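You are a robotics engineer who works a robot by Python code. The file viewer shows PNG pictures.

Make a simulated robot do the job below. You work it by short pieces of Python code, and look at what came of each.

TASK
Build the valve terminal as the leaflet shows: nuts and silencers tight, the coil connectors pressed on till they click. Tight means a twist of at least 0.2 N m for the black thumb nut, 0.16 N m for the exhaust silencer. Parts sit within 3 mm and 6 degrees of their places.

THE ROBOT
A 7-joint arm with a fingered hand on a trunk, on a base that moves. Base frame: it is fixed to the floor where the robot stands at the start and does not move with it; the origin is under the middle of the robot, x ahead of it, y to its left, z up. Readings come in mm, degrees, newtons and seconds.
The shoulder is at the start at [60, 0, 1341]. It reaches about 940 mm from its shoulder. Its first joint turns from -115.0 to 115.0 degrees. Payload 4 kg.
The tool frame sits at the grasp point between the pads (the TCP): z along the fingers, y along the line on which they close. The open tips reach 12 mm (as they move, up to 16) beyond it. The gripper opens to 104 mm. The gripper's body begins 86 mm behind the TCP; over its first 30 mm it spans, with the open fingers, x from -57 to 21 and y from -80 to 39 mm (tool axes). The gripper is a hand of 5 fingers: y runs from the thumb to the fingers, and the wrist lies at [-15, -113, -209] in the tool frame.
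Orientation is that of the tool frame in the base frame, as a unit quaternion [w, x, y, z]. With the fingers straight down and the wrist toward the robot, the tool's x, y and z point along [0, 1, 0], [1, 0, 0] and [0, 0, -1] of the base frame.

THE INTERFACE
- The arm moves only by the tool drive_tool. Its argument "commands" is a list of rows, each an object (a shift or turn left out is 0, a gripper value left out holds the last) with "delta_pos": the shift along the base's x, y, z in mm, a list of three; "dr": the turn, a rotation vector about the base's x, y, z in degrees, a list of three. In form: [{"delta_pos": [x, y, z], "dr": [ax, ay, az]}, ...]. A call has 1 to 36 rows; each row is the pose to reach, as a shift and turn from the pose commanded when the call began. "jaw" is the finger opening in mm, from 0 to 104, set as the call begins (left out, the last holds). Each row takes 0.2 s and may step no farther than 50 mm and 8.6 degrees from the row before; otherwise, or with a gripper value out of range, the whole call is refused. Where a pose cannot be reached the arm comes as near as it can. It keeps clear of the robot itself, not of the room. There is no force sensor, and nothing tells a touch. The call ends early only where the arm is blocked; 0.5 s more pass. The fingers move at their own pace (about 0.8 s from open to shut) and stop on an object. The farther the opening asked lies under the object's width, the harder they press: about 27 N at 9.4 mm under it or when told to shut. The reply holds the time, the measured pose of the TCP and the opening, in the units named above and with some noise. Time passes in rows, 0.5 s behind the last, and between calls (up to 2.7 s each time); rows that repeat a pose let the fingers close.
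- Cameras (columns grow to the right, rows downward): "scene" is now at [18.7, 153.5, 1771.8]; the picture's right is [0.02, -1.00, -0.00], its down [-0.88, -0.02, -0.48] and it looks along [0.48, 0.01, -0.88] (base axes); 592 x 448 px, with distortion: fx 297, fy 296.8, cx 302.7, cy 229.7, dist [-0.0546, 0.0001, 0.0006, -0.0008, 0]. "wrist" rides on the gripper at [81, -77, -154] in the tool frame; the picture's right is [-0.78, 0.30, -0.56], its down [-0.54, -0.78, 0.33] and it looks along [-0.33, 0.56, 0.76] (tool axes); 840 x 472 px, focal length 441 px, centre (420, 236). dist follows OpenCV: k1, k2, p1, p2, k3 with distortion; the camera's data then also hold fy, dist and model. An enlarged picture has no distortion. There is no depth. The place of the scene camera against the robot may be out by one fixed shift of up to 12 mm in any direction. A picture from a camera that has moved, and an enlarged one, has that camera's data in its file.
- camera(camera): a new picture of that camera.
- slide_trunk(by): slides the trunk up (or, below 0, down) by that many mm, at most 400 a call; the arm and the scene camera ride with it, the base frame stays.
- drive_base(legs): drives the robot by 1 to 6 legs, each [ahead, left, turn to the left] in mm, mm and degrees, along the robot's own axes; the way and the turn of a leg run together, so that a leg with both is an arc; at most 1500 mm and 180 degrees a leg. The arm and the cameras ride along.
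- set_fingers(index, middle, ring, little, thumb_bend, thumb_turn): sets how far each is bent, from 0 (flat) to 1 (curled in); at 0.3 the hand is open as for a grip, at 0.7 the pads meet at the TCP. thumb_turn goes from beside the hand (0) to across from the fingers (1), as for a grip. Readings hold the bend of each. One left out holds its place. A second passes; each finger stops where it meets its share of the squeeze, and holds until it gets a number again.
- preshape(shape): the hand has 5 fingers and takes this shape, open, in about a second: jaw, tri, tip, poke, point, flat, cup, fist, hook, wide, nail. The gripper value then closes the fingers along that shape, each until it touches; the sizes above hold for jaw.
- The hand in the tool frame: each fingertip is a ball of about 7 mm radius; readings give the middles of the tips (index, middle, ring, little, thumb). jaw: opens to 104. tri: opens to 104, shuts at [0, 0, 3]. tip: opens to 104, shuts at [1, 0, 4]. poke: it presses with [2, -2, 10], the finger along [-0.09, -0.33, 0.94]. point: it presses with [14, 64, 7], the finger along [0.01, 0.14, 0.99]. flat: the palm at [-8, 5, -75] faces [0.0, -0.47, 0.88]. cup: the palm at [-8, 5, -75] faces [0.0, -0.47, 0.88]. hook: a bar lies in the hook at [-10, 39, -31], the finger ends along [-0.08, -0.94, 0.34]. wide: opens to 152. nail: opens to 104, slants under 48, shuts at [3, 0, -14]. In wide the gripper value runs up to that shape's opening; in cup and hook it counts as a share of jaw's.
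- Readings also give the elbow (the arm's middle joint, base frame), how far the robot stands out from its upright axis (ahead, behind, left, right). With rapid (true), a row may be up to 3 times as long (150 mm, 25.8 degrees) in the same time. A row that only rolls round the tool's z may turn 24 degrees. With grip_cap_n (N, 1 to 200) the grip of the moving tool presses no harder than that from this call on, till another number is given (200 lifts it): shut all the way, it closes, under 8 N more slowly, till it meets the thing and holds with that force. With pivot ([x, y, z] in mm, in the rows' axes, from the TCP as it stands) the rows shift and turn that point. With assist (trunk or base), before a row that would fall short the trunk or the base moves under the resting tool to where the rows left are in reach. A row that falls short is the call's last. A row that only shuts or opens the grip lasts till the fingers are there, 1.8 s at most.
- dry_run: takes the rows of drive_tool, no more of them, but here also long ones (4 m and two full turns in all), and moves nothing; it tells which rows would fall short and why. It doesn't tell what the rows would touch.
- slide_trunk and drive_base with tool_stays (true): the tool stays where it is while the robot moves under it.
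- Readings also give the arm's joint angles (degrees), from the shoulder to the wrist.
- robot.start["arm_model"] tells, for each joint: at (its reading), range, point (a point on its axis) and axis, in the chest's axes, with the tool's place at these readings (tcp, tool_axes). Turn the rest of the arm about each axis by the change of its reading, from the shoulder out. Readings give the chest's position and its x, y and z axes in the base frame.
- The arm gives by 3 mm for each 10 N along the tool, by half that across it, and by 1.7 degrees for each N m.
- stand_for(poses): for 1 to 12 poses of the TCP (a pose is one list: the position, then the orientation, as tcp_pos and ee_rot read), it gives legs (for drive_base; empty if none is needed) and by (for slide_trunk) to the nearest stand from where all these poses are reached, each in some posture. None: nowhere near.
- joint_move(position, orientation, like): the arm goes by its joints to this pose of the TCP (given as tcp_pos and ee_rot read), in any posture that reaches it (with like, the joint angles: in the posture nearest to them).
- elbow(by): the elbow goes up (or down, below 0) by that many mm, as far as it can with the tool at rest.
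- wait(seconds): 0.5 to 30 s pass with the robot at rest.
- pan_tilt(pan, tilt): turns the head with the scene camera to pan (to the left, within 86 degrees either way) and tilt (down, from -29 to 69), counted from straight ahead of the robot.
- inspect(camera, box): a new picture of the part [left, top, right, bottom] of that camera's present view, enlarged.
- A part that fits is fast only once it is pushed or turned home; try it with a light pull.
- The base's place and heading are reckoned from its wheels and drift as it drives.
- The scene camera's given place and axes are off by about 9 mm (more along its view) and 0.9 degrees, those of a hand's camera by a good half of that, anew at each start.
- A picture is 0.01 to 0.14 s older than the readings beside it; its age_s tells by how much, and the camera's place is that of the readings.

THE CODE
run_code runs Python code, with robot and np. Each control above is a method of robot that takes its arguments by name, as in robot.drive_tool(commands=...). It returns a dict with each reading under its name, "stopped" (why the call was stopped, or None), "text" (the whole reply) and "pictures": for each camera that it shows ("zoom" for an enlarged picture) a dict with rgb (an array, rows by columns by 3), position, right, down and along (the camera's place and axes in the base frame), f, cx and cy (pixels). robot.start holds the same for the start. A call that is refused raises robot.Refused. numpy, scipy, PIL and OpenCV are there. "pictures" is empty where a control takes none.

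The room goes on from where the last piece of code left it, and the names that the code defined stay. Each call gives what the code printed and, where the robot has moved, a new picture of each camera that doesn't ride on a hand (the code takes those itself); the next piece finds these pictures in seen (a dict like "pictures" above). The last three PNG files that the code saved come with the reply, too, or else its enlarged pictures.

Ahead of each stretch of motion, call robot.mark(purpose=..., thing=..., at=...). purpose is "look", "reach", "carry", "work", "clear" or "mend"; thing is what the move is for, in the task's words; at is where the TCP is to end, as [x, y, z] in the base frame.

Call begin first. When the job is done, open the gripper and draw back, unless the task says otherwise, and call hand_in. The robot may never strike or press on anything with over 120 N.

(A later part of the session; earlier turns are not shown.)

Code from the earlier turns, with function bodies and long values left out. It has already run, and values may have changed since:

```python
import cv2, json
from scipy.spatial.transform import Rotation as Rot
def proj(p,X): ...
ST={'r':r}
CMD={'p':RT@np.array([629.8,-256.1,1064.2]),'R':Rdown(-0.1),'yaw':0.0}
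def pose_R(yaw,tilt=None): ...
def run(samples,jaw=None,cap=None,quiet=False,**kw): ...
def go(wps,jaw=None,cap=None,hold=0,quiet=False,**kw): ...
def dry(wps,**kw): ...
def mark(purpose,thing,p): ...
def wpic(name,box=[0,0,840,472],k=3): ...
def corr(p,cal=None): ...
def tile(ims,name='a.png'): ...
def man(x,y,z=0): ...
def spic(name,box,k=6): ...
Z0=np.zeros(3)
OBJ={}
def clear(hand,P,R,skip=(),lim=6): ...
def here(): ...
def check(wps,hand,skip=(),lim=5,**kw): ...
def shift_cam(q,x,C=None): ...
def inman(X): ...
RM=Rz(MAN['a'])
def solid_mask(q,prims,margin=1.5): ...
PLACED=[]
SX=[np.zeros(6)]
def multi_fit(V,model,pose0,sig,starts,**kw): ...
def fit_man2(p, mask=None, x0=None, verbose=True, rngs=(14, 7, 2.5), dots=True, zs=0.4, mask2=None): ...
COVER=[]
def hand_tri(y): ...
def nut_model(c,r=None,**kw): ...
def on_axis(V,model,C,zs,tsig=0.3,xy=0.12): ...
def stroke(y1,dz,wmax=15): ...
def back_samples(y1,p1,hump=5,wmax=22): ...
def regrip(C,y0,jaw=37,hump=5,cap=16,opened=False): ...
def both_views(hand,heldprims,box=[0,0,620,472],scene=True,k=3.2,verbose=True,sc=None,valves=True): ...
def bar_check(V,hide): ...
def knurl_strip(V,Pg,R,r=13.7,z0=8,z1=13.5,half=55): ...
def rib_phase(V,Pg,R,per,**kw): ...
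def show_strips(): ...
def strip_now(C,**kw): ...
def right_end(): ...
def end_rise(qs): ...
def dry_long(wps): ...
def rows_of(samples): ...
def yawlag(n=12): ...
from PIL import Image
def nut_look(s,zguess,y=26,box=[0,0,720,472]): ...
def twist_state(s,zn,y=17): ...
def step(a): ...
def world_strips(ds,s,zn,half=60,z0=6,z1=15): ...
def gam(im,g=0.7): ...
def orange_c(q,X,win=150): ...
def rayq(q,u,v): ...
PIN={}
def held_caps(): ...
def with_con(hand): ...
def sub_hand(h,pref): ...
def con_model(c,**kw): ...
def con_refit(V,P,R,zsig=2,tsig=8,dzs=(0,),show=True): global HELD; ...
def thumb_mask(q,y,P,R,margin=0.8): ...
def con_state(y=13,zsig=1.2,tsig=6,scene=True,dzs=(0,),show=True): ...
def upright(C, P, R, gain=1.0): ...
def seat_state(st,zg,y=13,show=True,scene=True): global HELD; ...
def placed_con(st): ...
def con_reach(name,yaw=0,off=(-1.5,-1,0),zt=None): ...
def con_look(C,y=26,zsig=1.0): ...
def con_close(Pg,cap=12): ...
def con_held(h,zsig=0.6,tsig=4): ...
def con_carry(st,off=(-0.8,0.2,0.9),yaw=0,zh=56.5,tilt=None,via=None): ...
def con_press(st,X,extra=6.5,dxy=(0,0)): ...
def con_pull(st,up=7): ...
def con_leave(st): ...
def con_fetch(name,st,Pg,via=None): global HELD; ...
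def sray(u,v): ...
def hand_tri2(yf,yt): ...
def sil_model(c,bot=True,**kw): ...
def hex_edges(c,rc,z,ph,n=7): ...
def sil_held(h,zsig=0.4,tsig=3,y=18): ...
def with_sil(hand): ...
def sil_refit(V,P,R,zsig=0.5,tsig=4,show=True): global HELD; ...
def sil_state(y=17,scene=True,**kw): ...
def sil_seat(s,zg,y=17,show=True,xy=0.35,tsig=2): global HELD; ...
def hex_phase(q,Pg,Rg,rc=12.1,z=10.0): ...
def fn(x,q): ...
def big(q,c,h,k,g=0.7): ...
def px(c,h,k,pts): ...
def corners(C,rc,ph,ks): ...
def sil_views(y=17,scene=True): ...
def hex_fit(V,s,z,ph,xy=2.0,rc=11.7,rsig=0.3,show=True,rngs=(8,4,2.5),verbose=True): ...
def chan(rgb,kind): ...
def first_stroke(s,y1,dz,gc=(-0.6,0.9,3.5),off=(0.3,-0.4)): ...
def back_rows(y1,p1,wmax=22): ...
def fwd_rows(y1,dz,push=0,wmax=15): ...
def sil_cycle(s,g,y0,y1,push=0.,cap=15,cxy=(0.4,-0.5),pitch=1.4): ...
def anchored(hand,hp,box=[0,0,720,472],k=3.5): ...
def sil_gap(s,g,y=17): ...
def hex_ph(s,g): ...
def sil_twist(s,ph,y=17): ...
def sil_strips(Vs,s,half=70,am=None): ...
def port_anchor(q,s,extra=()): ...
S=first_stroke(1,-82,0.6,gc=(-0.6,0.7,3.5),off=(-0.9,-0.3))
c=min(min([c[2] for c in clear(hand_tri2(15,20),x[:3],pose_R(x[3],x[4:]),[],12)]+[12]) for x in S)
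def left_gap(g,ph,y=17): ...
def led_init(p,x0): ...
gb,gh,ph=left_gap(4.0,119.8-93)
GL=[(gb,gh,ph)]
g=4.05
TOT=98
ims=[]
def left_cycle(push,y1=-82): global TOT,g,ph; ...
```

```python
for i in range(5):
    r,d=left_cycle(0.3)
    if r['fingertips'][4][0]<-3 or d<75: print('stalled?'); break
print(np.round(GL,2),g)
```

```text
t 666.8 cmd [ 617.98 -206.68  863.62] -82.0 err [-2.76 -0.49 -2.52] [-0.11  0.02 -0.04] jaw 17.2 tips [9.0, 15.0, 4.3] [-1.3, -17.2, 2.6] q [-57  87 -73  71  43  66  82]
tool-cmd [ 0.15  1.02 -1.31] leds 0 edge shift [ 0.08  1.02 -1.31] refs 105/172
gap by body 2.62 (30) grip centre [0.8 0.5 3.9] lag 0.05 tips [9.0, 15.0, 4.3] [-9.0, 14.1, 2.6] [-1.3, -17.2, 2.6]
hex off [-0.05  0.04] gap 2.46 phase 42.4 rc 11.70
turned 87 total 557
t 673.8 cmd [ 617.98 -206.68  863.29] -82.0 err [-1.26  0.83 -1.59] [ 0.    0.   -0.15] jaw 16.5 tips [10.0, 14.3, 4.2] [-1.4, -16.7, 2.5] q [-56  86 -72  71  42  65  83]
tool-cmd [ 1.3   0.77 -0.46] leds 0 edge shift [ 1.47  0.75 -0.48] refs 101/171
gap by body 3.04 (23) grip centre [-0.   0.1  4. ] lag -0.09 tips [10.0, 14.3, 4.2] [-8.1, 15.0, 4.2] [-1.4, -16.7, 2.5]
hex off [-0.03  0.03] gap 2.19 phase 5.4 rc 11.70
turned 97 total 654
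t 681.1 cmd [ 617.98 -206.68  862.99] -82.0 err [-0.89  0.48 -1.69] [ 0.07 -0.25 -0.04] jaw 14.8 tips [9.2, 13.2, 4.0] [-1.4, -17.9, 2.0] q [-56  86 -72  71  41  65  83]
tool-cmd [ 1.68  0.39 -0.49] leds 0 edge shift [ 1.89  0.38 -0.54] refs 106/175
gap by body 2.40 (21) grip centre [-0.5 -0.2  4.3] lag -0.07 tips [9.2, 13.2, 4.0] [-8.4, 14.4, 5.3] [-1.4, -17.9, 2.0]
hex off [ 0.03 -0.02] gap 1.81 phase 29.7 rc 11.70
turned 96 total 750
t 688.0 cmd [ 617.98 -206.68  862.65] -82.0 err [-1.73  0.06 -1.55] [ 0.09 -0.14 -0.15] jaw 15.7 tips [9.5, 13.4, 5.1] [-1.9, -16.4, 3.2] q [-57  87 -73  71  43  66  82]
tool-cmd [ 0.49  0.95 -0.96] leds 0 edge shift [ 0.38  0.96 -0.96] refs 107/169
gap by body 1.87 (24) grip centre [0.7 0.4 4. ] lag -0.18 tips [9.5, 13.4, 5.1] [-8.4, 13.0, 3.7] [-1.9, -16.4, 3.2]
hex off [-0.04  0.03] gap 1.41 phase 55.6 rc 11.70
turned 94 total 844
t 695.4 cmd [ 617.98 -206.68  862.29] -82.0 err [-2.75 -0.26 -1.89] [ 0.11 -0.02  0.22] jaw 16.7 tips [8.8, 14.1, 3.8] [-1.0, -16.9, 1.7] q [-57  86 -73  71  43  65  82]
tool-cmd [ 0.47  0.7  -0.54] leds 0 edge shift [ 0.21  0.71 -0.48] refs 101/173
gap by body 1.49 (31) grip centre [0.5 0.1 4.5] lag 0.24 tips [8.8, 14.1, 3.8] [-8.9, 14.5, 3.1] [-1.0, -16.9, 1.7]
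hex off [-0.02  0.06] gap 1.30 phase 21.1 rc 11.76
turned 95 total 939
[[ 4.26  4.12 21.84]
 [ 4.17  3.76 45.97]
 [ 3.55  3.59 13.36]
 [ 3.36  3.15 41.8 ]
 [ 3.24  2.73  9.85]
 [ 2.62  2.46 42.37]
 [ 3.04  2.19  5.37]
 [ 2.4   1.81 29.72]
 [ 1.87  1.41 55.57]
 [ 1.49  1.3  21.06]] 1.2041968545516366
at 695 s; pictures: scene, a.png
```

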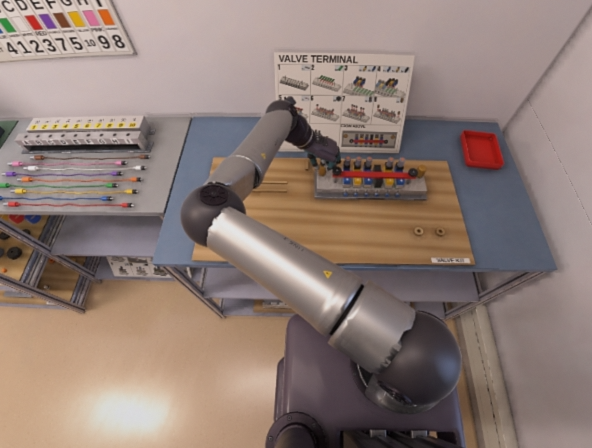

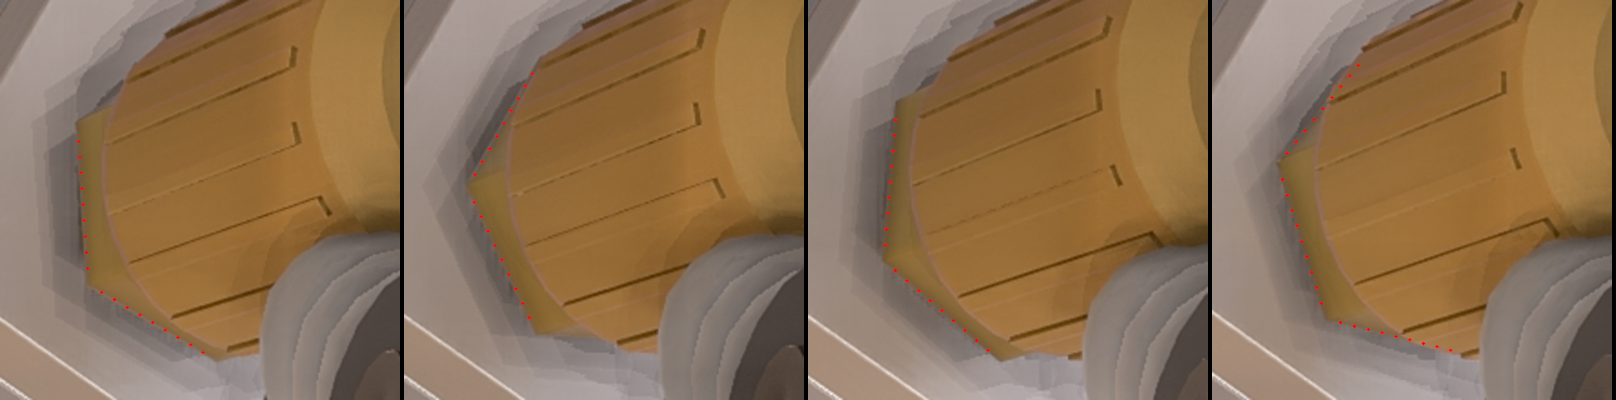

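```python
r,d=left_cycle(0.3); assert d>80
def left_part(y1,first=False,cap=16):
    global g,ph,TOT
    a=CMD['yaw']-y1; rows=fwd_rows(y1,1.25*a/360,0,wmax=12)
    r=run([here()]*2+rows,jaw=0,cap=cap) if first else run(rows)
    ex=a-(5 if first else 0); gb=sil_gap(1,g+0.5); p0=hex_ph(1,g); X,p1=hex_fit(ST['V'],1,g,p0,xy=0.12,rc=11.7,rsig=0.05,show=False,verbose=False,rngs=(10,5,2.5))
    d=(ph-p1+8)%60-8; TOT+=d; ph=p1; g=0.3*X[2]+0.7*(g-1.25*d/360); print('hand %.0f turned %.0f total %.0f'%(a,d,TOT)); ims.append(ST['hexim'][0]); tile(ims[-4:]); return d>ex-9
def left_back():
    run([here()]+back_rows(16,man(20,152,g+36.6)+[-1.1,-0.5,0]),jaw=36,cap=200,quiet=True)
free=True
for k in range(3):
    left_back()
    for j,y1 in enumerate((-18,-50,-82)):
        free=left_part(y1,first=j==0)
        if not free: break
    if not free: print('stalled'); break
print(g)
```

```text
t 702.5 cmd [ 617.98 -206.68  862.03] -82.0 err [-2.97 -0.83 -1.93] [-0.11  0.02  0.22] jaw 16.1 tips [9.7, 14.0, 3.9] [-1.2, -17.6, 2.1] q [-56  86 -72  71  42  65  83]
tool-cmd [ 0.27  0.3  -1.31] leds 0 edge shift [ 0.56  0.29 -1.37] refs 107/171
gap by body 0.89 (32) grip centre [ 0.9 -0.2  4.1] lag 0.24 tips [9.7, 14.0, 3.9] [-8.3, 13.4, 3.7] [-1.2, -17.6, 2.1]
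hex off [-0.01  0.01] gap 0.67 phase 50.4 rc 11.70
turned 91 total 1029
t 708.2 cmd [ 617.98 -206.68  861.86] -18.0 err [-1.8   0.33 -2.96] [0.32 0.12 0.26] jaw 14.4 tips [10.0, 13.8, 3.6] [-2.6, -16.2, 2.4] q [-41  56 -34  97  43   5   4]
tool-cmd [ 0.34  0.06 -2.09] leds 0 edge shift [ 0.25  0.06 -2.06] refs 44/62
gap by body 1.01 (25) grip centre [0.7 0.5 3. ] lag 0.23 tips [10.0, 13.8, 3.6] [-9.6, 13.9, 3.3] [-2.6, -16.2, 2.4]
hex off [0.04 0.05] gap 0.79 phase 25.7 rc 11.75
hand 34 turned 25 total 1054
t 709.9 cmd [ 617.98 -206.68  861.75] -50.0 err [-0.71  1.54 -1.45] [0.1  0.24 0.56] jaw 14.4 tips [9.0, 12.6, 4.0] [-5.0, -15.8, 2.9] q [-60  78 -64  87  46  36  48]
tool-cmd [ 0.99  1.72 -0.56] leds 0 edge shift [ 1.01  1.72 -0.55] refs 18/19
gap by body 2.00 (23) grip centre [-0.4  0.9  3.4] lag 0.53 tips [9.0, 12.6, 4.0] [-8.0, 14.5, 3.0] [-5.0, -15.8, 2.9]
hex off [-0.14  0.01] gap 0.81 phase 6.1 rc 11.69
hand 32 turned 20 total 1074
stalled
0.710340918778275
at 710 s; pictures: scene, a.png
```

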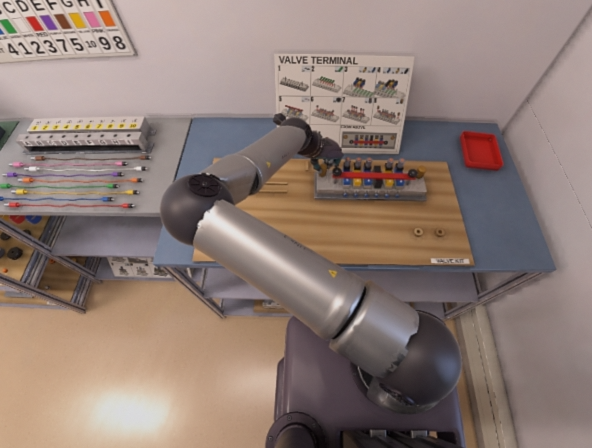

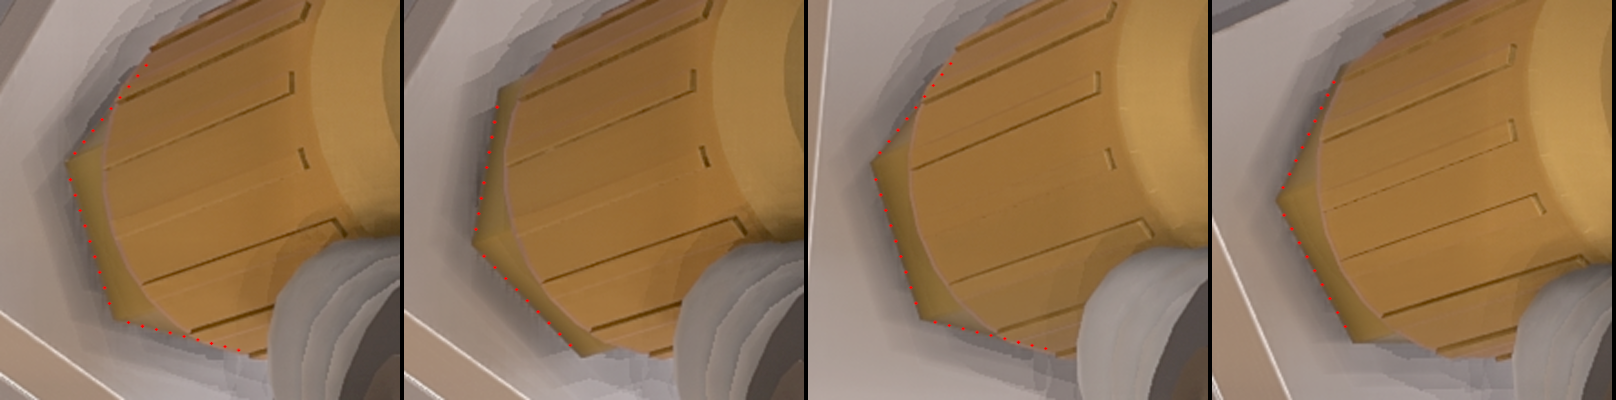

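```python
h=here(); run([h+np.r_[0,0,0,-a,0,0,0] for a in(0,4,9)],jaw=0,cap=24)
sil_gap(1,1.2); X,p1=hex_fit(ST['V'],1,0.6,ph-3,xy=0.12,rc=11.7,rsig=0.05,show=False,verbose=False,rngs=(10,5,2.5)); print('turned',ph-p1); ph=p1; Pa,Ra=ST['PR']; tile([ST['crop']]+ST['hexim'])
```

```text
t 711.1 cmd [ 617.98 -206.68  861.75] -59.0 err [-3.58  1.06 -2.65] [0.   0.34 0.37] jaw 13.0 tips [7.4, 13.8, 3.4] [-3.5, -16.4, 3.1] q [-60  82 -68  83  45  45  58]
tool-cmd [-0.2  -0.07 -1.23] leds 0 edge shift [-0.23 -0.07 -1.21] refs 29/35
gap by body 1.45 (27) grip centre [1.7 0.1 3.3] lag 0.31 tips [7.4, 13.8, 3.4] [-8.1, 13.6, 3.4] [-3.5, -16.4, 3.1]
hex off [-0.02  0.  ] gap 0.57 phase -0.4 rc 11.70
turned 6.539552864584223
at 711 s; pictures: scene, a.png
```

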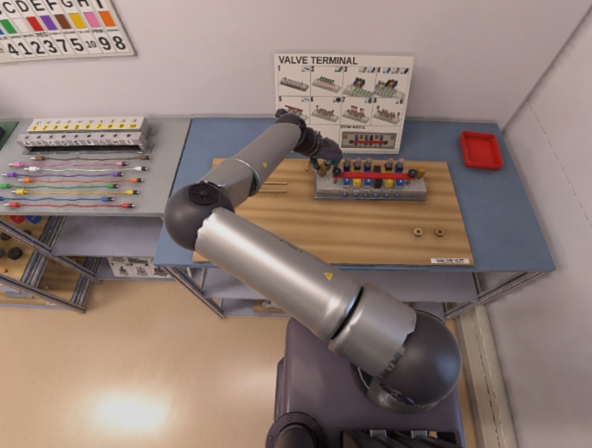

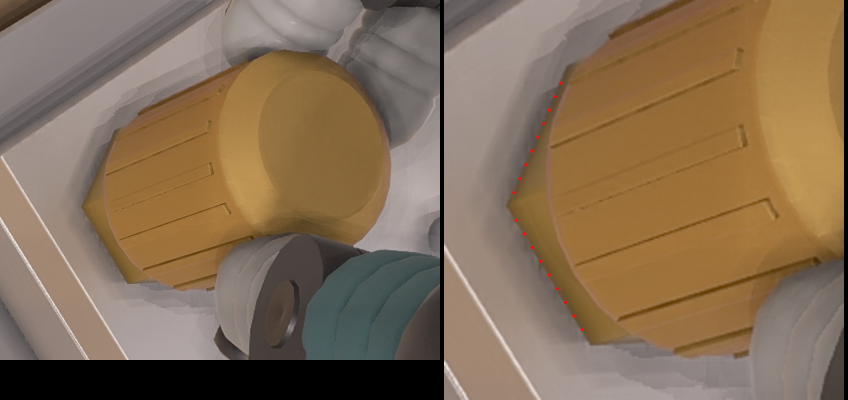

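```python
h=here(); run([h+np.r_[0,0,0,-a,0,0,0] for a in(4,8)])
sil_gap(1,1.2); X,p1=hex_fit(ST['V'],1,0.5,ph-3,xy=0.12,rc=11.7,rsig=0.05,show=False,verbose=False,rngs=(10,5,2.5)); print('turned',ph-p1); ph=p1; Pa,Ra=ST['PR']; tile([ST['crop']]+ST['hexim'])
```

```text
t 712.2 cmd [ 617.98 -206.68  861.75] -67.0 err [-2.49 -0.42 -1.35] [-0.23  0.02  0.73] jaw 13.0 tips [7.4, 13.8, 3.4] [-0.8, -16.9, 2.7] q [-60  84 -70  79  44  51  67]
tool-cmd [ 0.47  1.06 -0.43] leds 0 edge shift [ 0.49  1.05 -0.44] refs 40/54
gap by body 1.25 (25) grip centre [0.4 0.6 4.3] lag 0.77 tips [7.4, 13.8, 3.4] [-8.1, 13.6, 3.4] [-0.8, -16.9, 2.7]
hex off [-0.05  0.02] gap 0.69 phase -0.6 rc 11.70
turned 0.22009749780257398
at 712 s; pictures: scene, a.png
```

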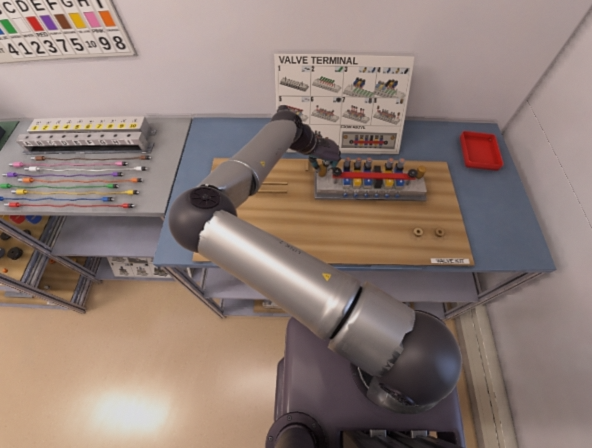

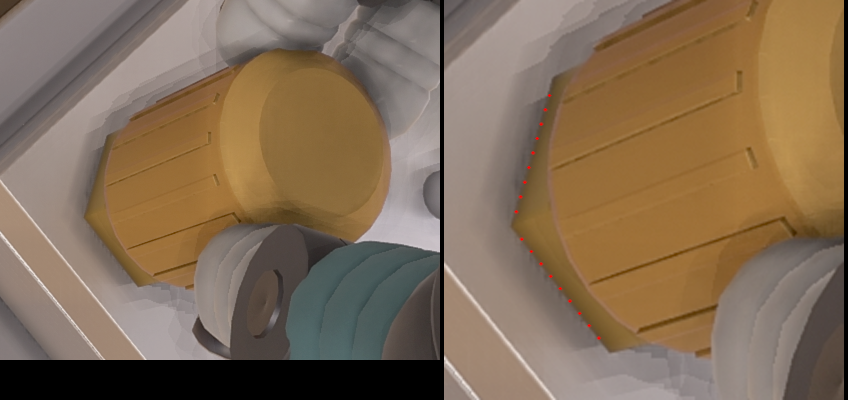

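```python
mark('clear','exhaust silencer',CMD['p']); run([here()]*2,jaw=37,cap=200)
sil_gap(1,1.2,y=26); X,p1=hex_fit(ST['V'],1,0.5,ph,xy=0.12,rc=11.7,rsig=0.05,show=False,verbose=False,rngs=(10,5,2.5)); print('turned',ph-p1); Pb,Rb=ST['PR']
print('spring back',np.degrees(Rot.from_matrix(Ra@Rb.T).as_rotvec()),Rb.T@(Pa-Pb))
cB=proj(ST['V'][0],man(20,152,4))[0].astype(int); tile([ST['im_w'],big(ST['V'][0],cB,120,2.2)])
```

```text
t 714.0 cmd [ 617.98 -206.68  861.75] -67.0 err [-2.56 -0.73 -1.15] [-0.34  0.02  0.06] jaw 39.2 tips [7.9, 26.4, 3.8] [0.2, -27.3, 2.1] q [-60  84 -70  79  44  52  68]
tool-cmd [ 0.29  0.47 -0.93] leds 0 edge shift [ 0.31  0.47 -0.94] refs 50/61
gap by body 1.15 (32) grip centre [1.  0.2 3.9] lag 0.05 tips [7.9, 26.4, 3.8] [-9.2, 25.9, 4.4] [0.2, -27.3, 2.1]
hex off [-0.04  0.01] gap 0.61 phase -0.5 rc 11.70
turned -0.11879636656177883
spring back [-0.05 -0.08  0.72] [ 0.4  -0.46 -0.5 ]
at 714 s; pictures: scene, a.png
```

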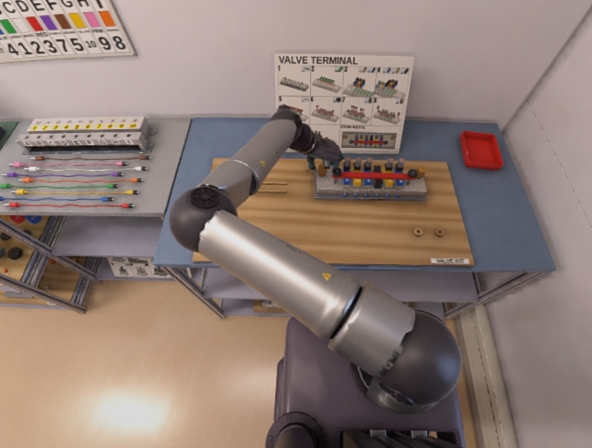

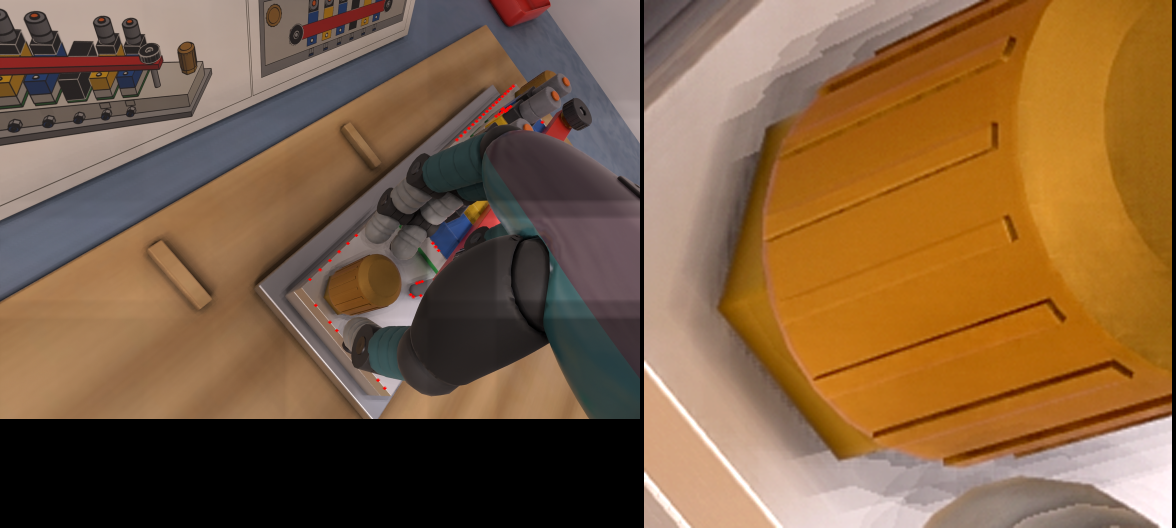

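```python
pr=('cyl',man(20,152,20),0,(13,20.3)); OBJ['sL']=[pr]; COVER.append(pr)
e=np.array([540,-120,985.]); wps=[(CMD['p']+[0,0,45],CMD['yaw'],Z0),(e,-67,Z0)]
print(dry(wps)[:80]); c=check(wps,hand_tri2(26.5,28),lim=8); assert c>3.5
mark('clear','exhaust silencer',e); go(wps)
s=spic('fin_s',[305,135,440,237]); p=wpic('fin_w',[200,0,840,472],k=2)
Image.fromarray(cv2.resize(gam(s['rgb'],0.8),None,fx=1.8,fy=1.8,interpolation=cv2.INTER_CUBIC)).save('a.png'); Image.fromarray(gam(p['rgb'],0.8)).save('b.png')
```

```text
every row is in reach

rows 7 clearance {('sL', 'thD'): (7.0, (618, -207, 866, -67))}
t 715.9 cmd [ 540. -120.  985.] -67.0 err [-1.91  0.22 -3.2 ] [ 0.14  0.33 -0.04] jaw 39.2 tips [7.9, 26.4, 3.8] [0.2, -27.3, 2.1] q [-77  72 -80  86  36  66  71]
at 716 s; pictures: scene, a.png, b.png
```

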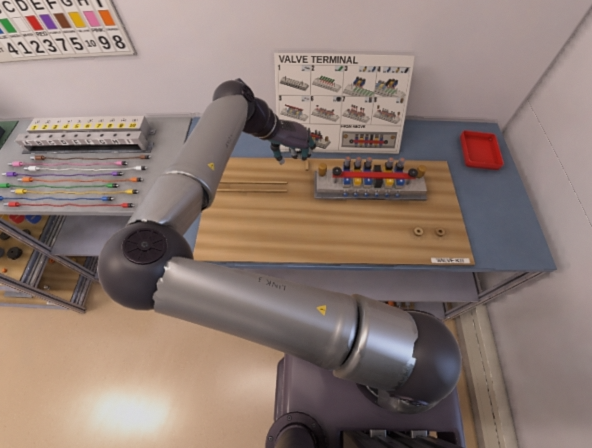

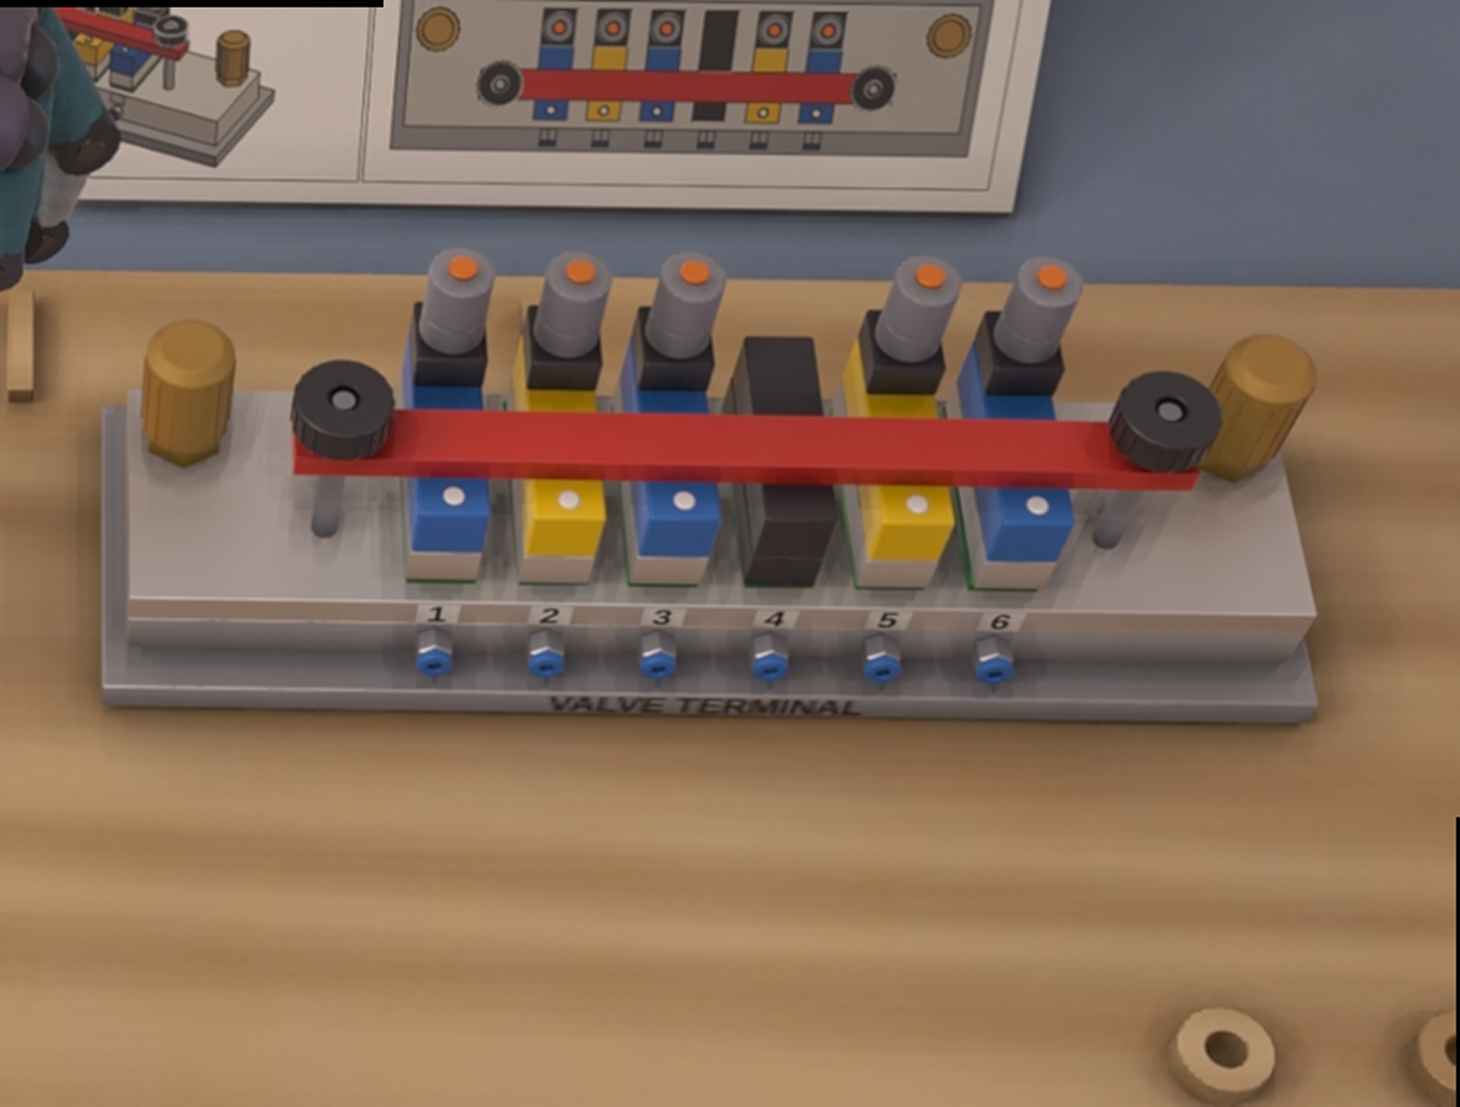

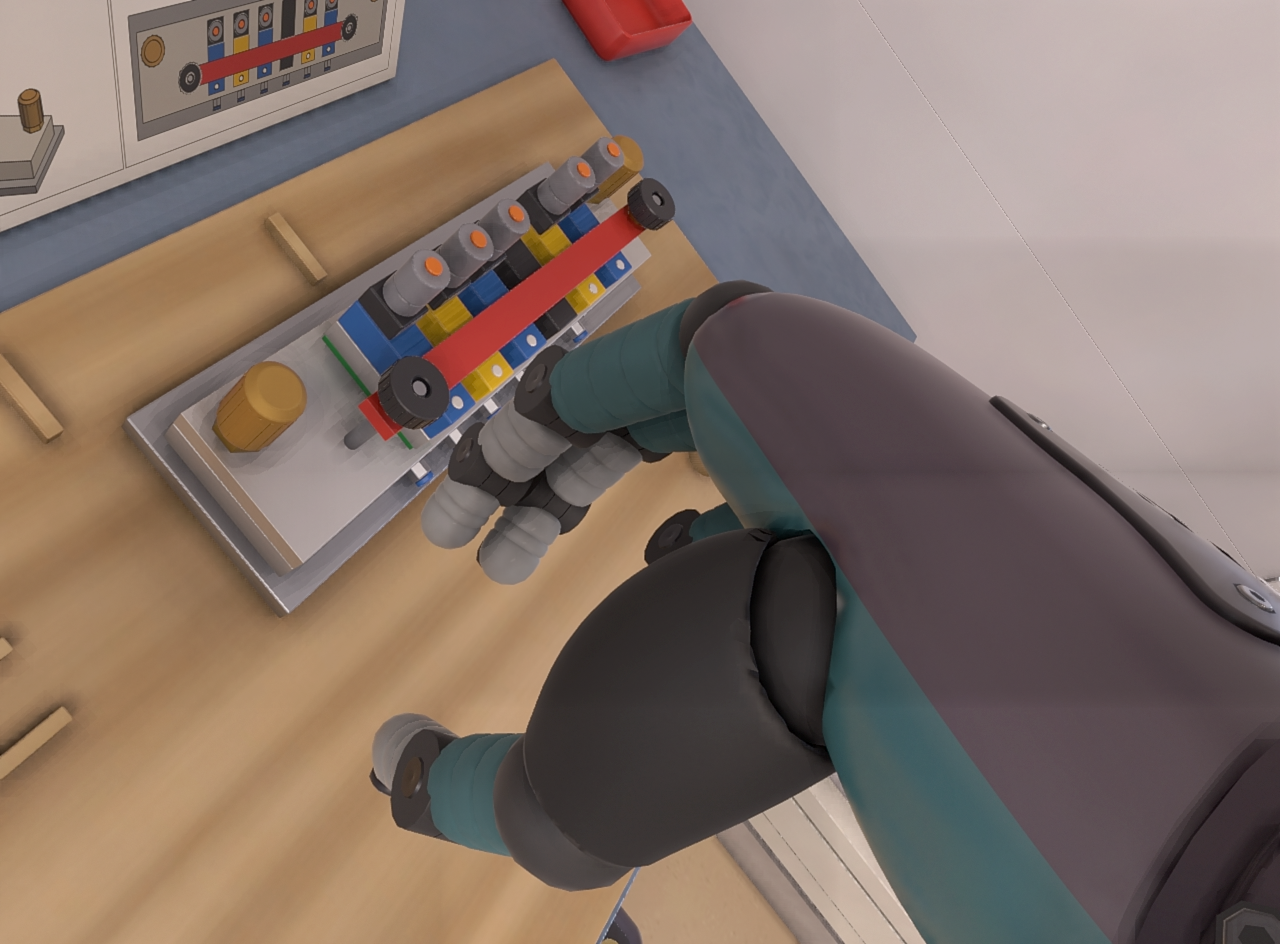

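```python
import io,contextlib
V,P,R=both_views(hand_tri(26),None,box=[200,0,680,360],k=4,scene=False,verbose=False); qw=V[0]
s0=shift_cam(corr(s),SX[0]); m2=solid_mask(s0,COVER,2.0); xs=fit_man2(s,m2|solid_mask(s0,PLACED,2.0),SX[0],rngs=(6,3,2.5),dots=False,mask2=m2,verbose=False); qs=shift_cam(corr(s),xs); qs['mask']=None
for st in PIN:
    X=man(*PIN[st],71.3); A=np.zeros((3,3));b=np.zeros(3)
    for q,wn in((qw,26),(qs,16)):
        o=orange_c(q,X,win=wn); d=rayq(q,*o[:2]); M=np.eye(3)-np.outer(d,d); A+=M; b+=M@q['position']
    print('connector',st,'cap at',inman(np.linalg.solve(A,b)).round(1),'nominal',(22,112-32*st,71.3))
for sg in(1,-1):
    with contextlib.redirect_stdout(io.StringIO()):
        Pn,_=on_axis([qs],nut_model,man(-12,112*sg,41.8),(-1,0,1)); Ps,_=multi_fit([qs],sil_model,(man(20,152*sg,-11),RM),[0.15,0.15,5,0.25,0.25,.01],[[0,0,0,0,0,0]],rngs=(6,4,3))
    print('side',sg,'nut z %.1f'%inman(Pn)[2],'silencer top z %.1f'%(inman(Ps)[2]+51.1))
s2=spic('tmpS',[185,150,480,275]); tile([gam(s2['rgb'],0.8)])
```

```text
tool-cmd [ 1.9   1.17 -2.28] refs 174/256
connector 1 cap at [22.  79.6 70.7] nominal (22, 80, 71.3)
connector 2 cap at [21.2 47.7 70.8] nominal (22, 48, 71.3)
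connector 3 cap at [21.5 16.5 70.8] nominal (22, 16, 71.3)
connector 5 cap at [ 21.2 -47.6  70.9] nominal (22, -48, 71.3)
connector 6 cap at [ 21.4 -80.7  71. ] nominal (22, -80, 71.3)
side 1 nut z 41.2 silencer top z 39.6
side -1 nut z 41.5 silencer top z 40.0
at 716 s; pictures: a.png
```

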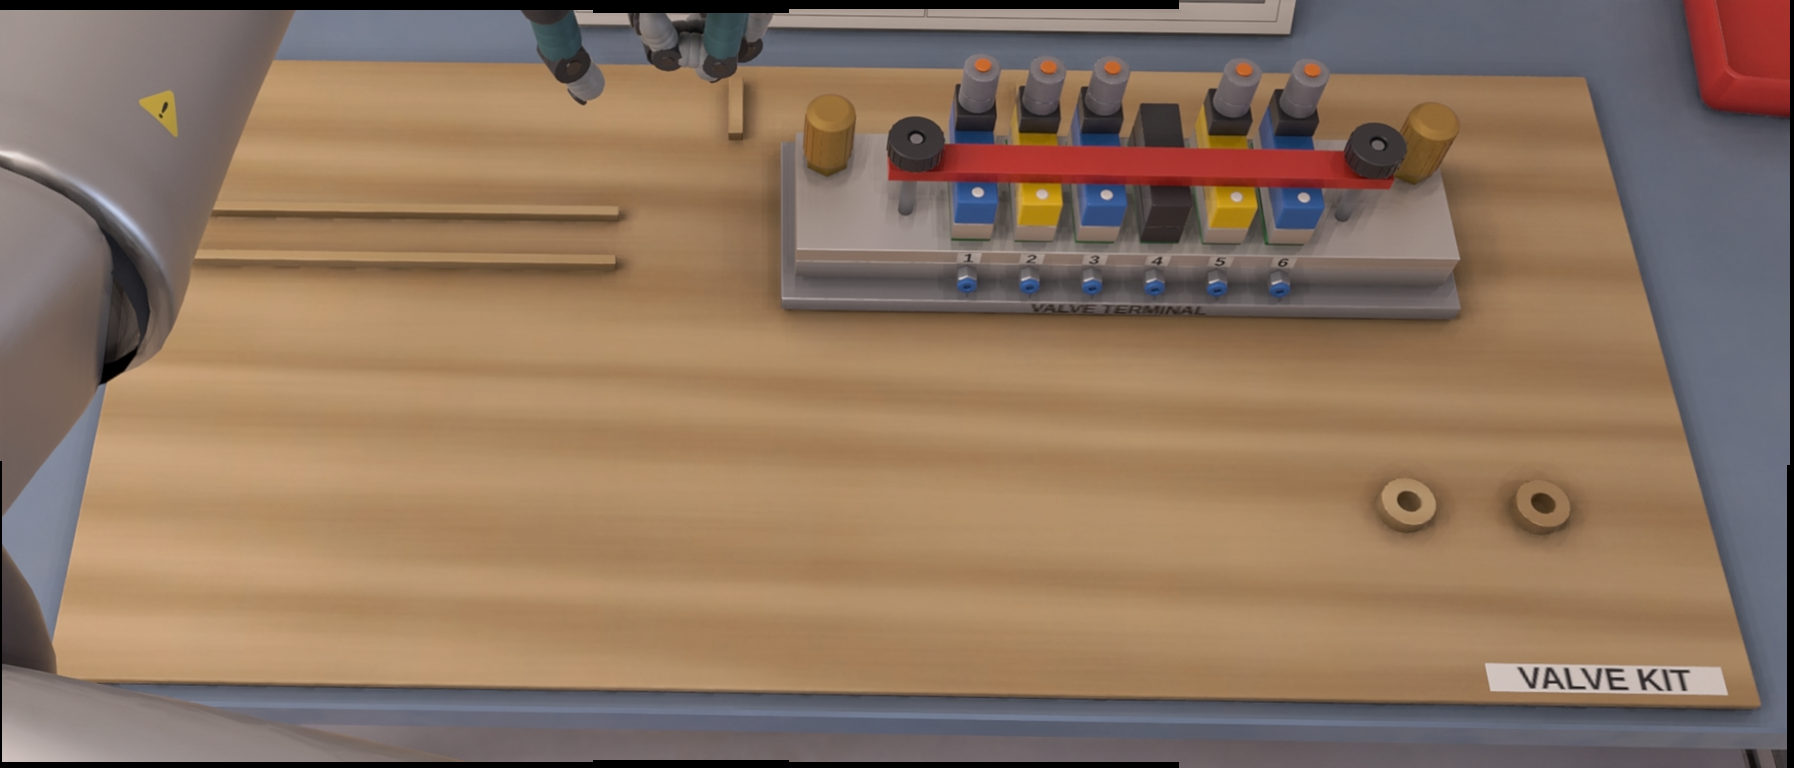

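Request:
hand_in()

```text
Handed in.
```

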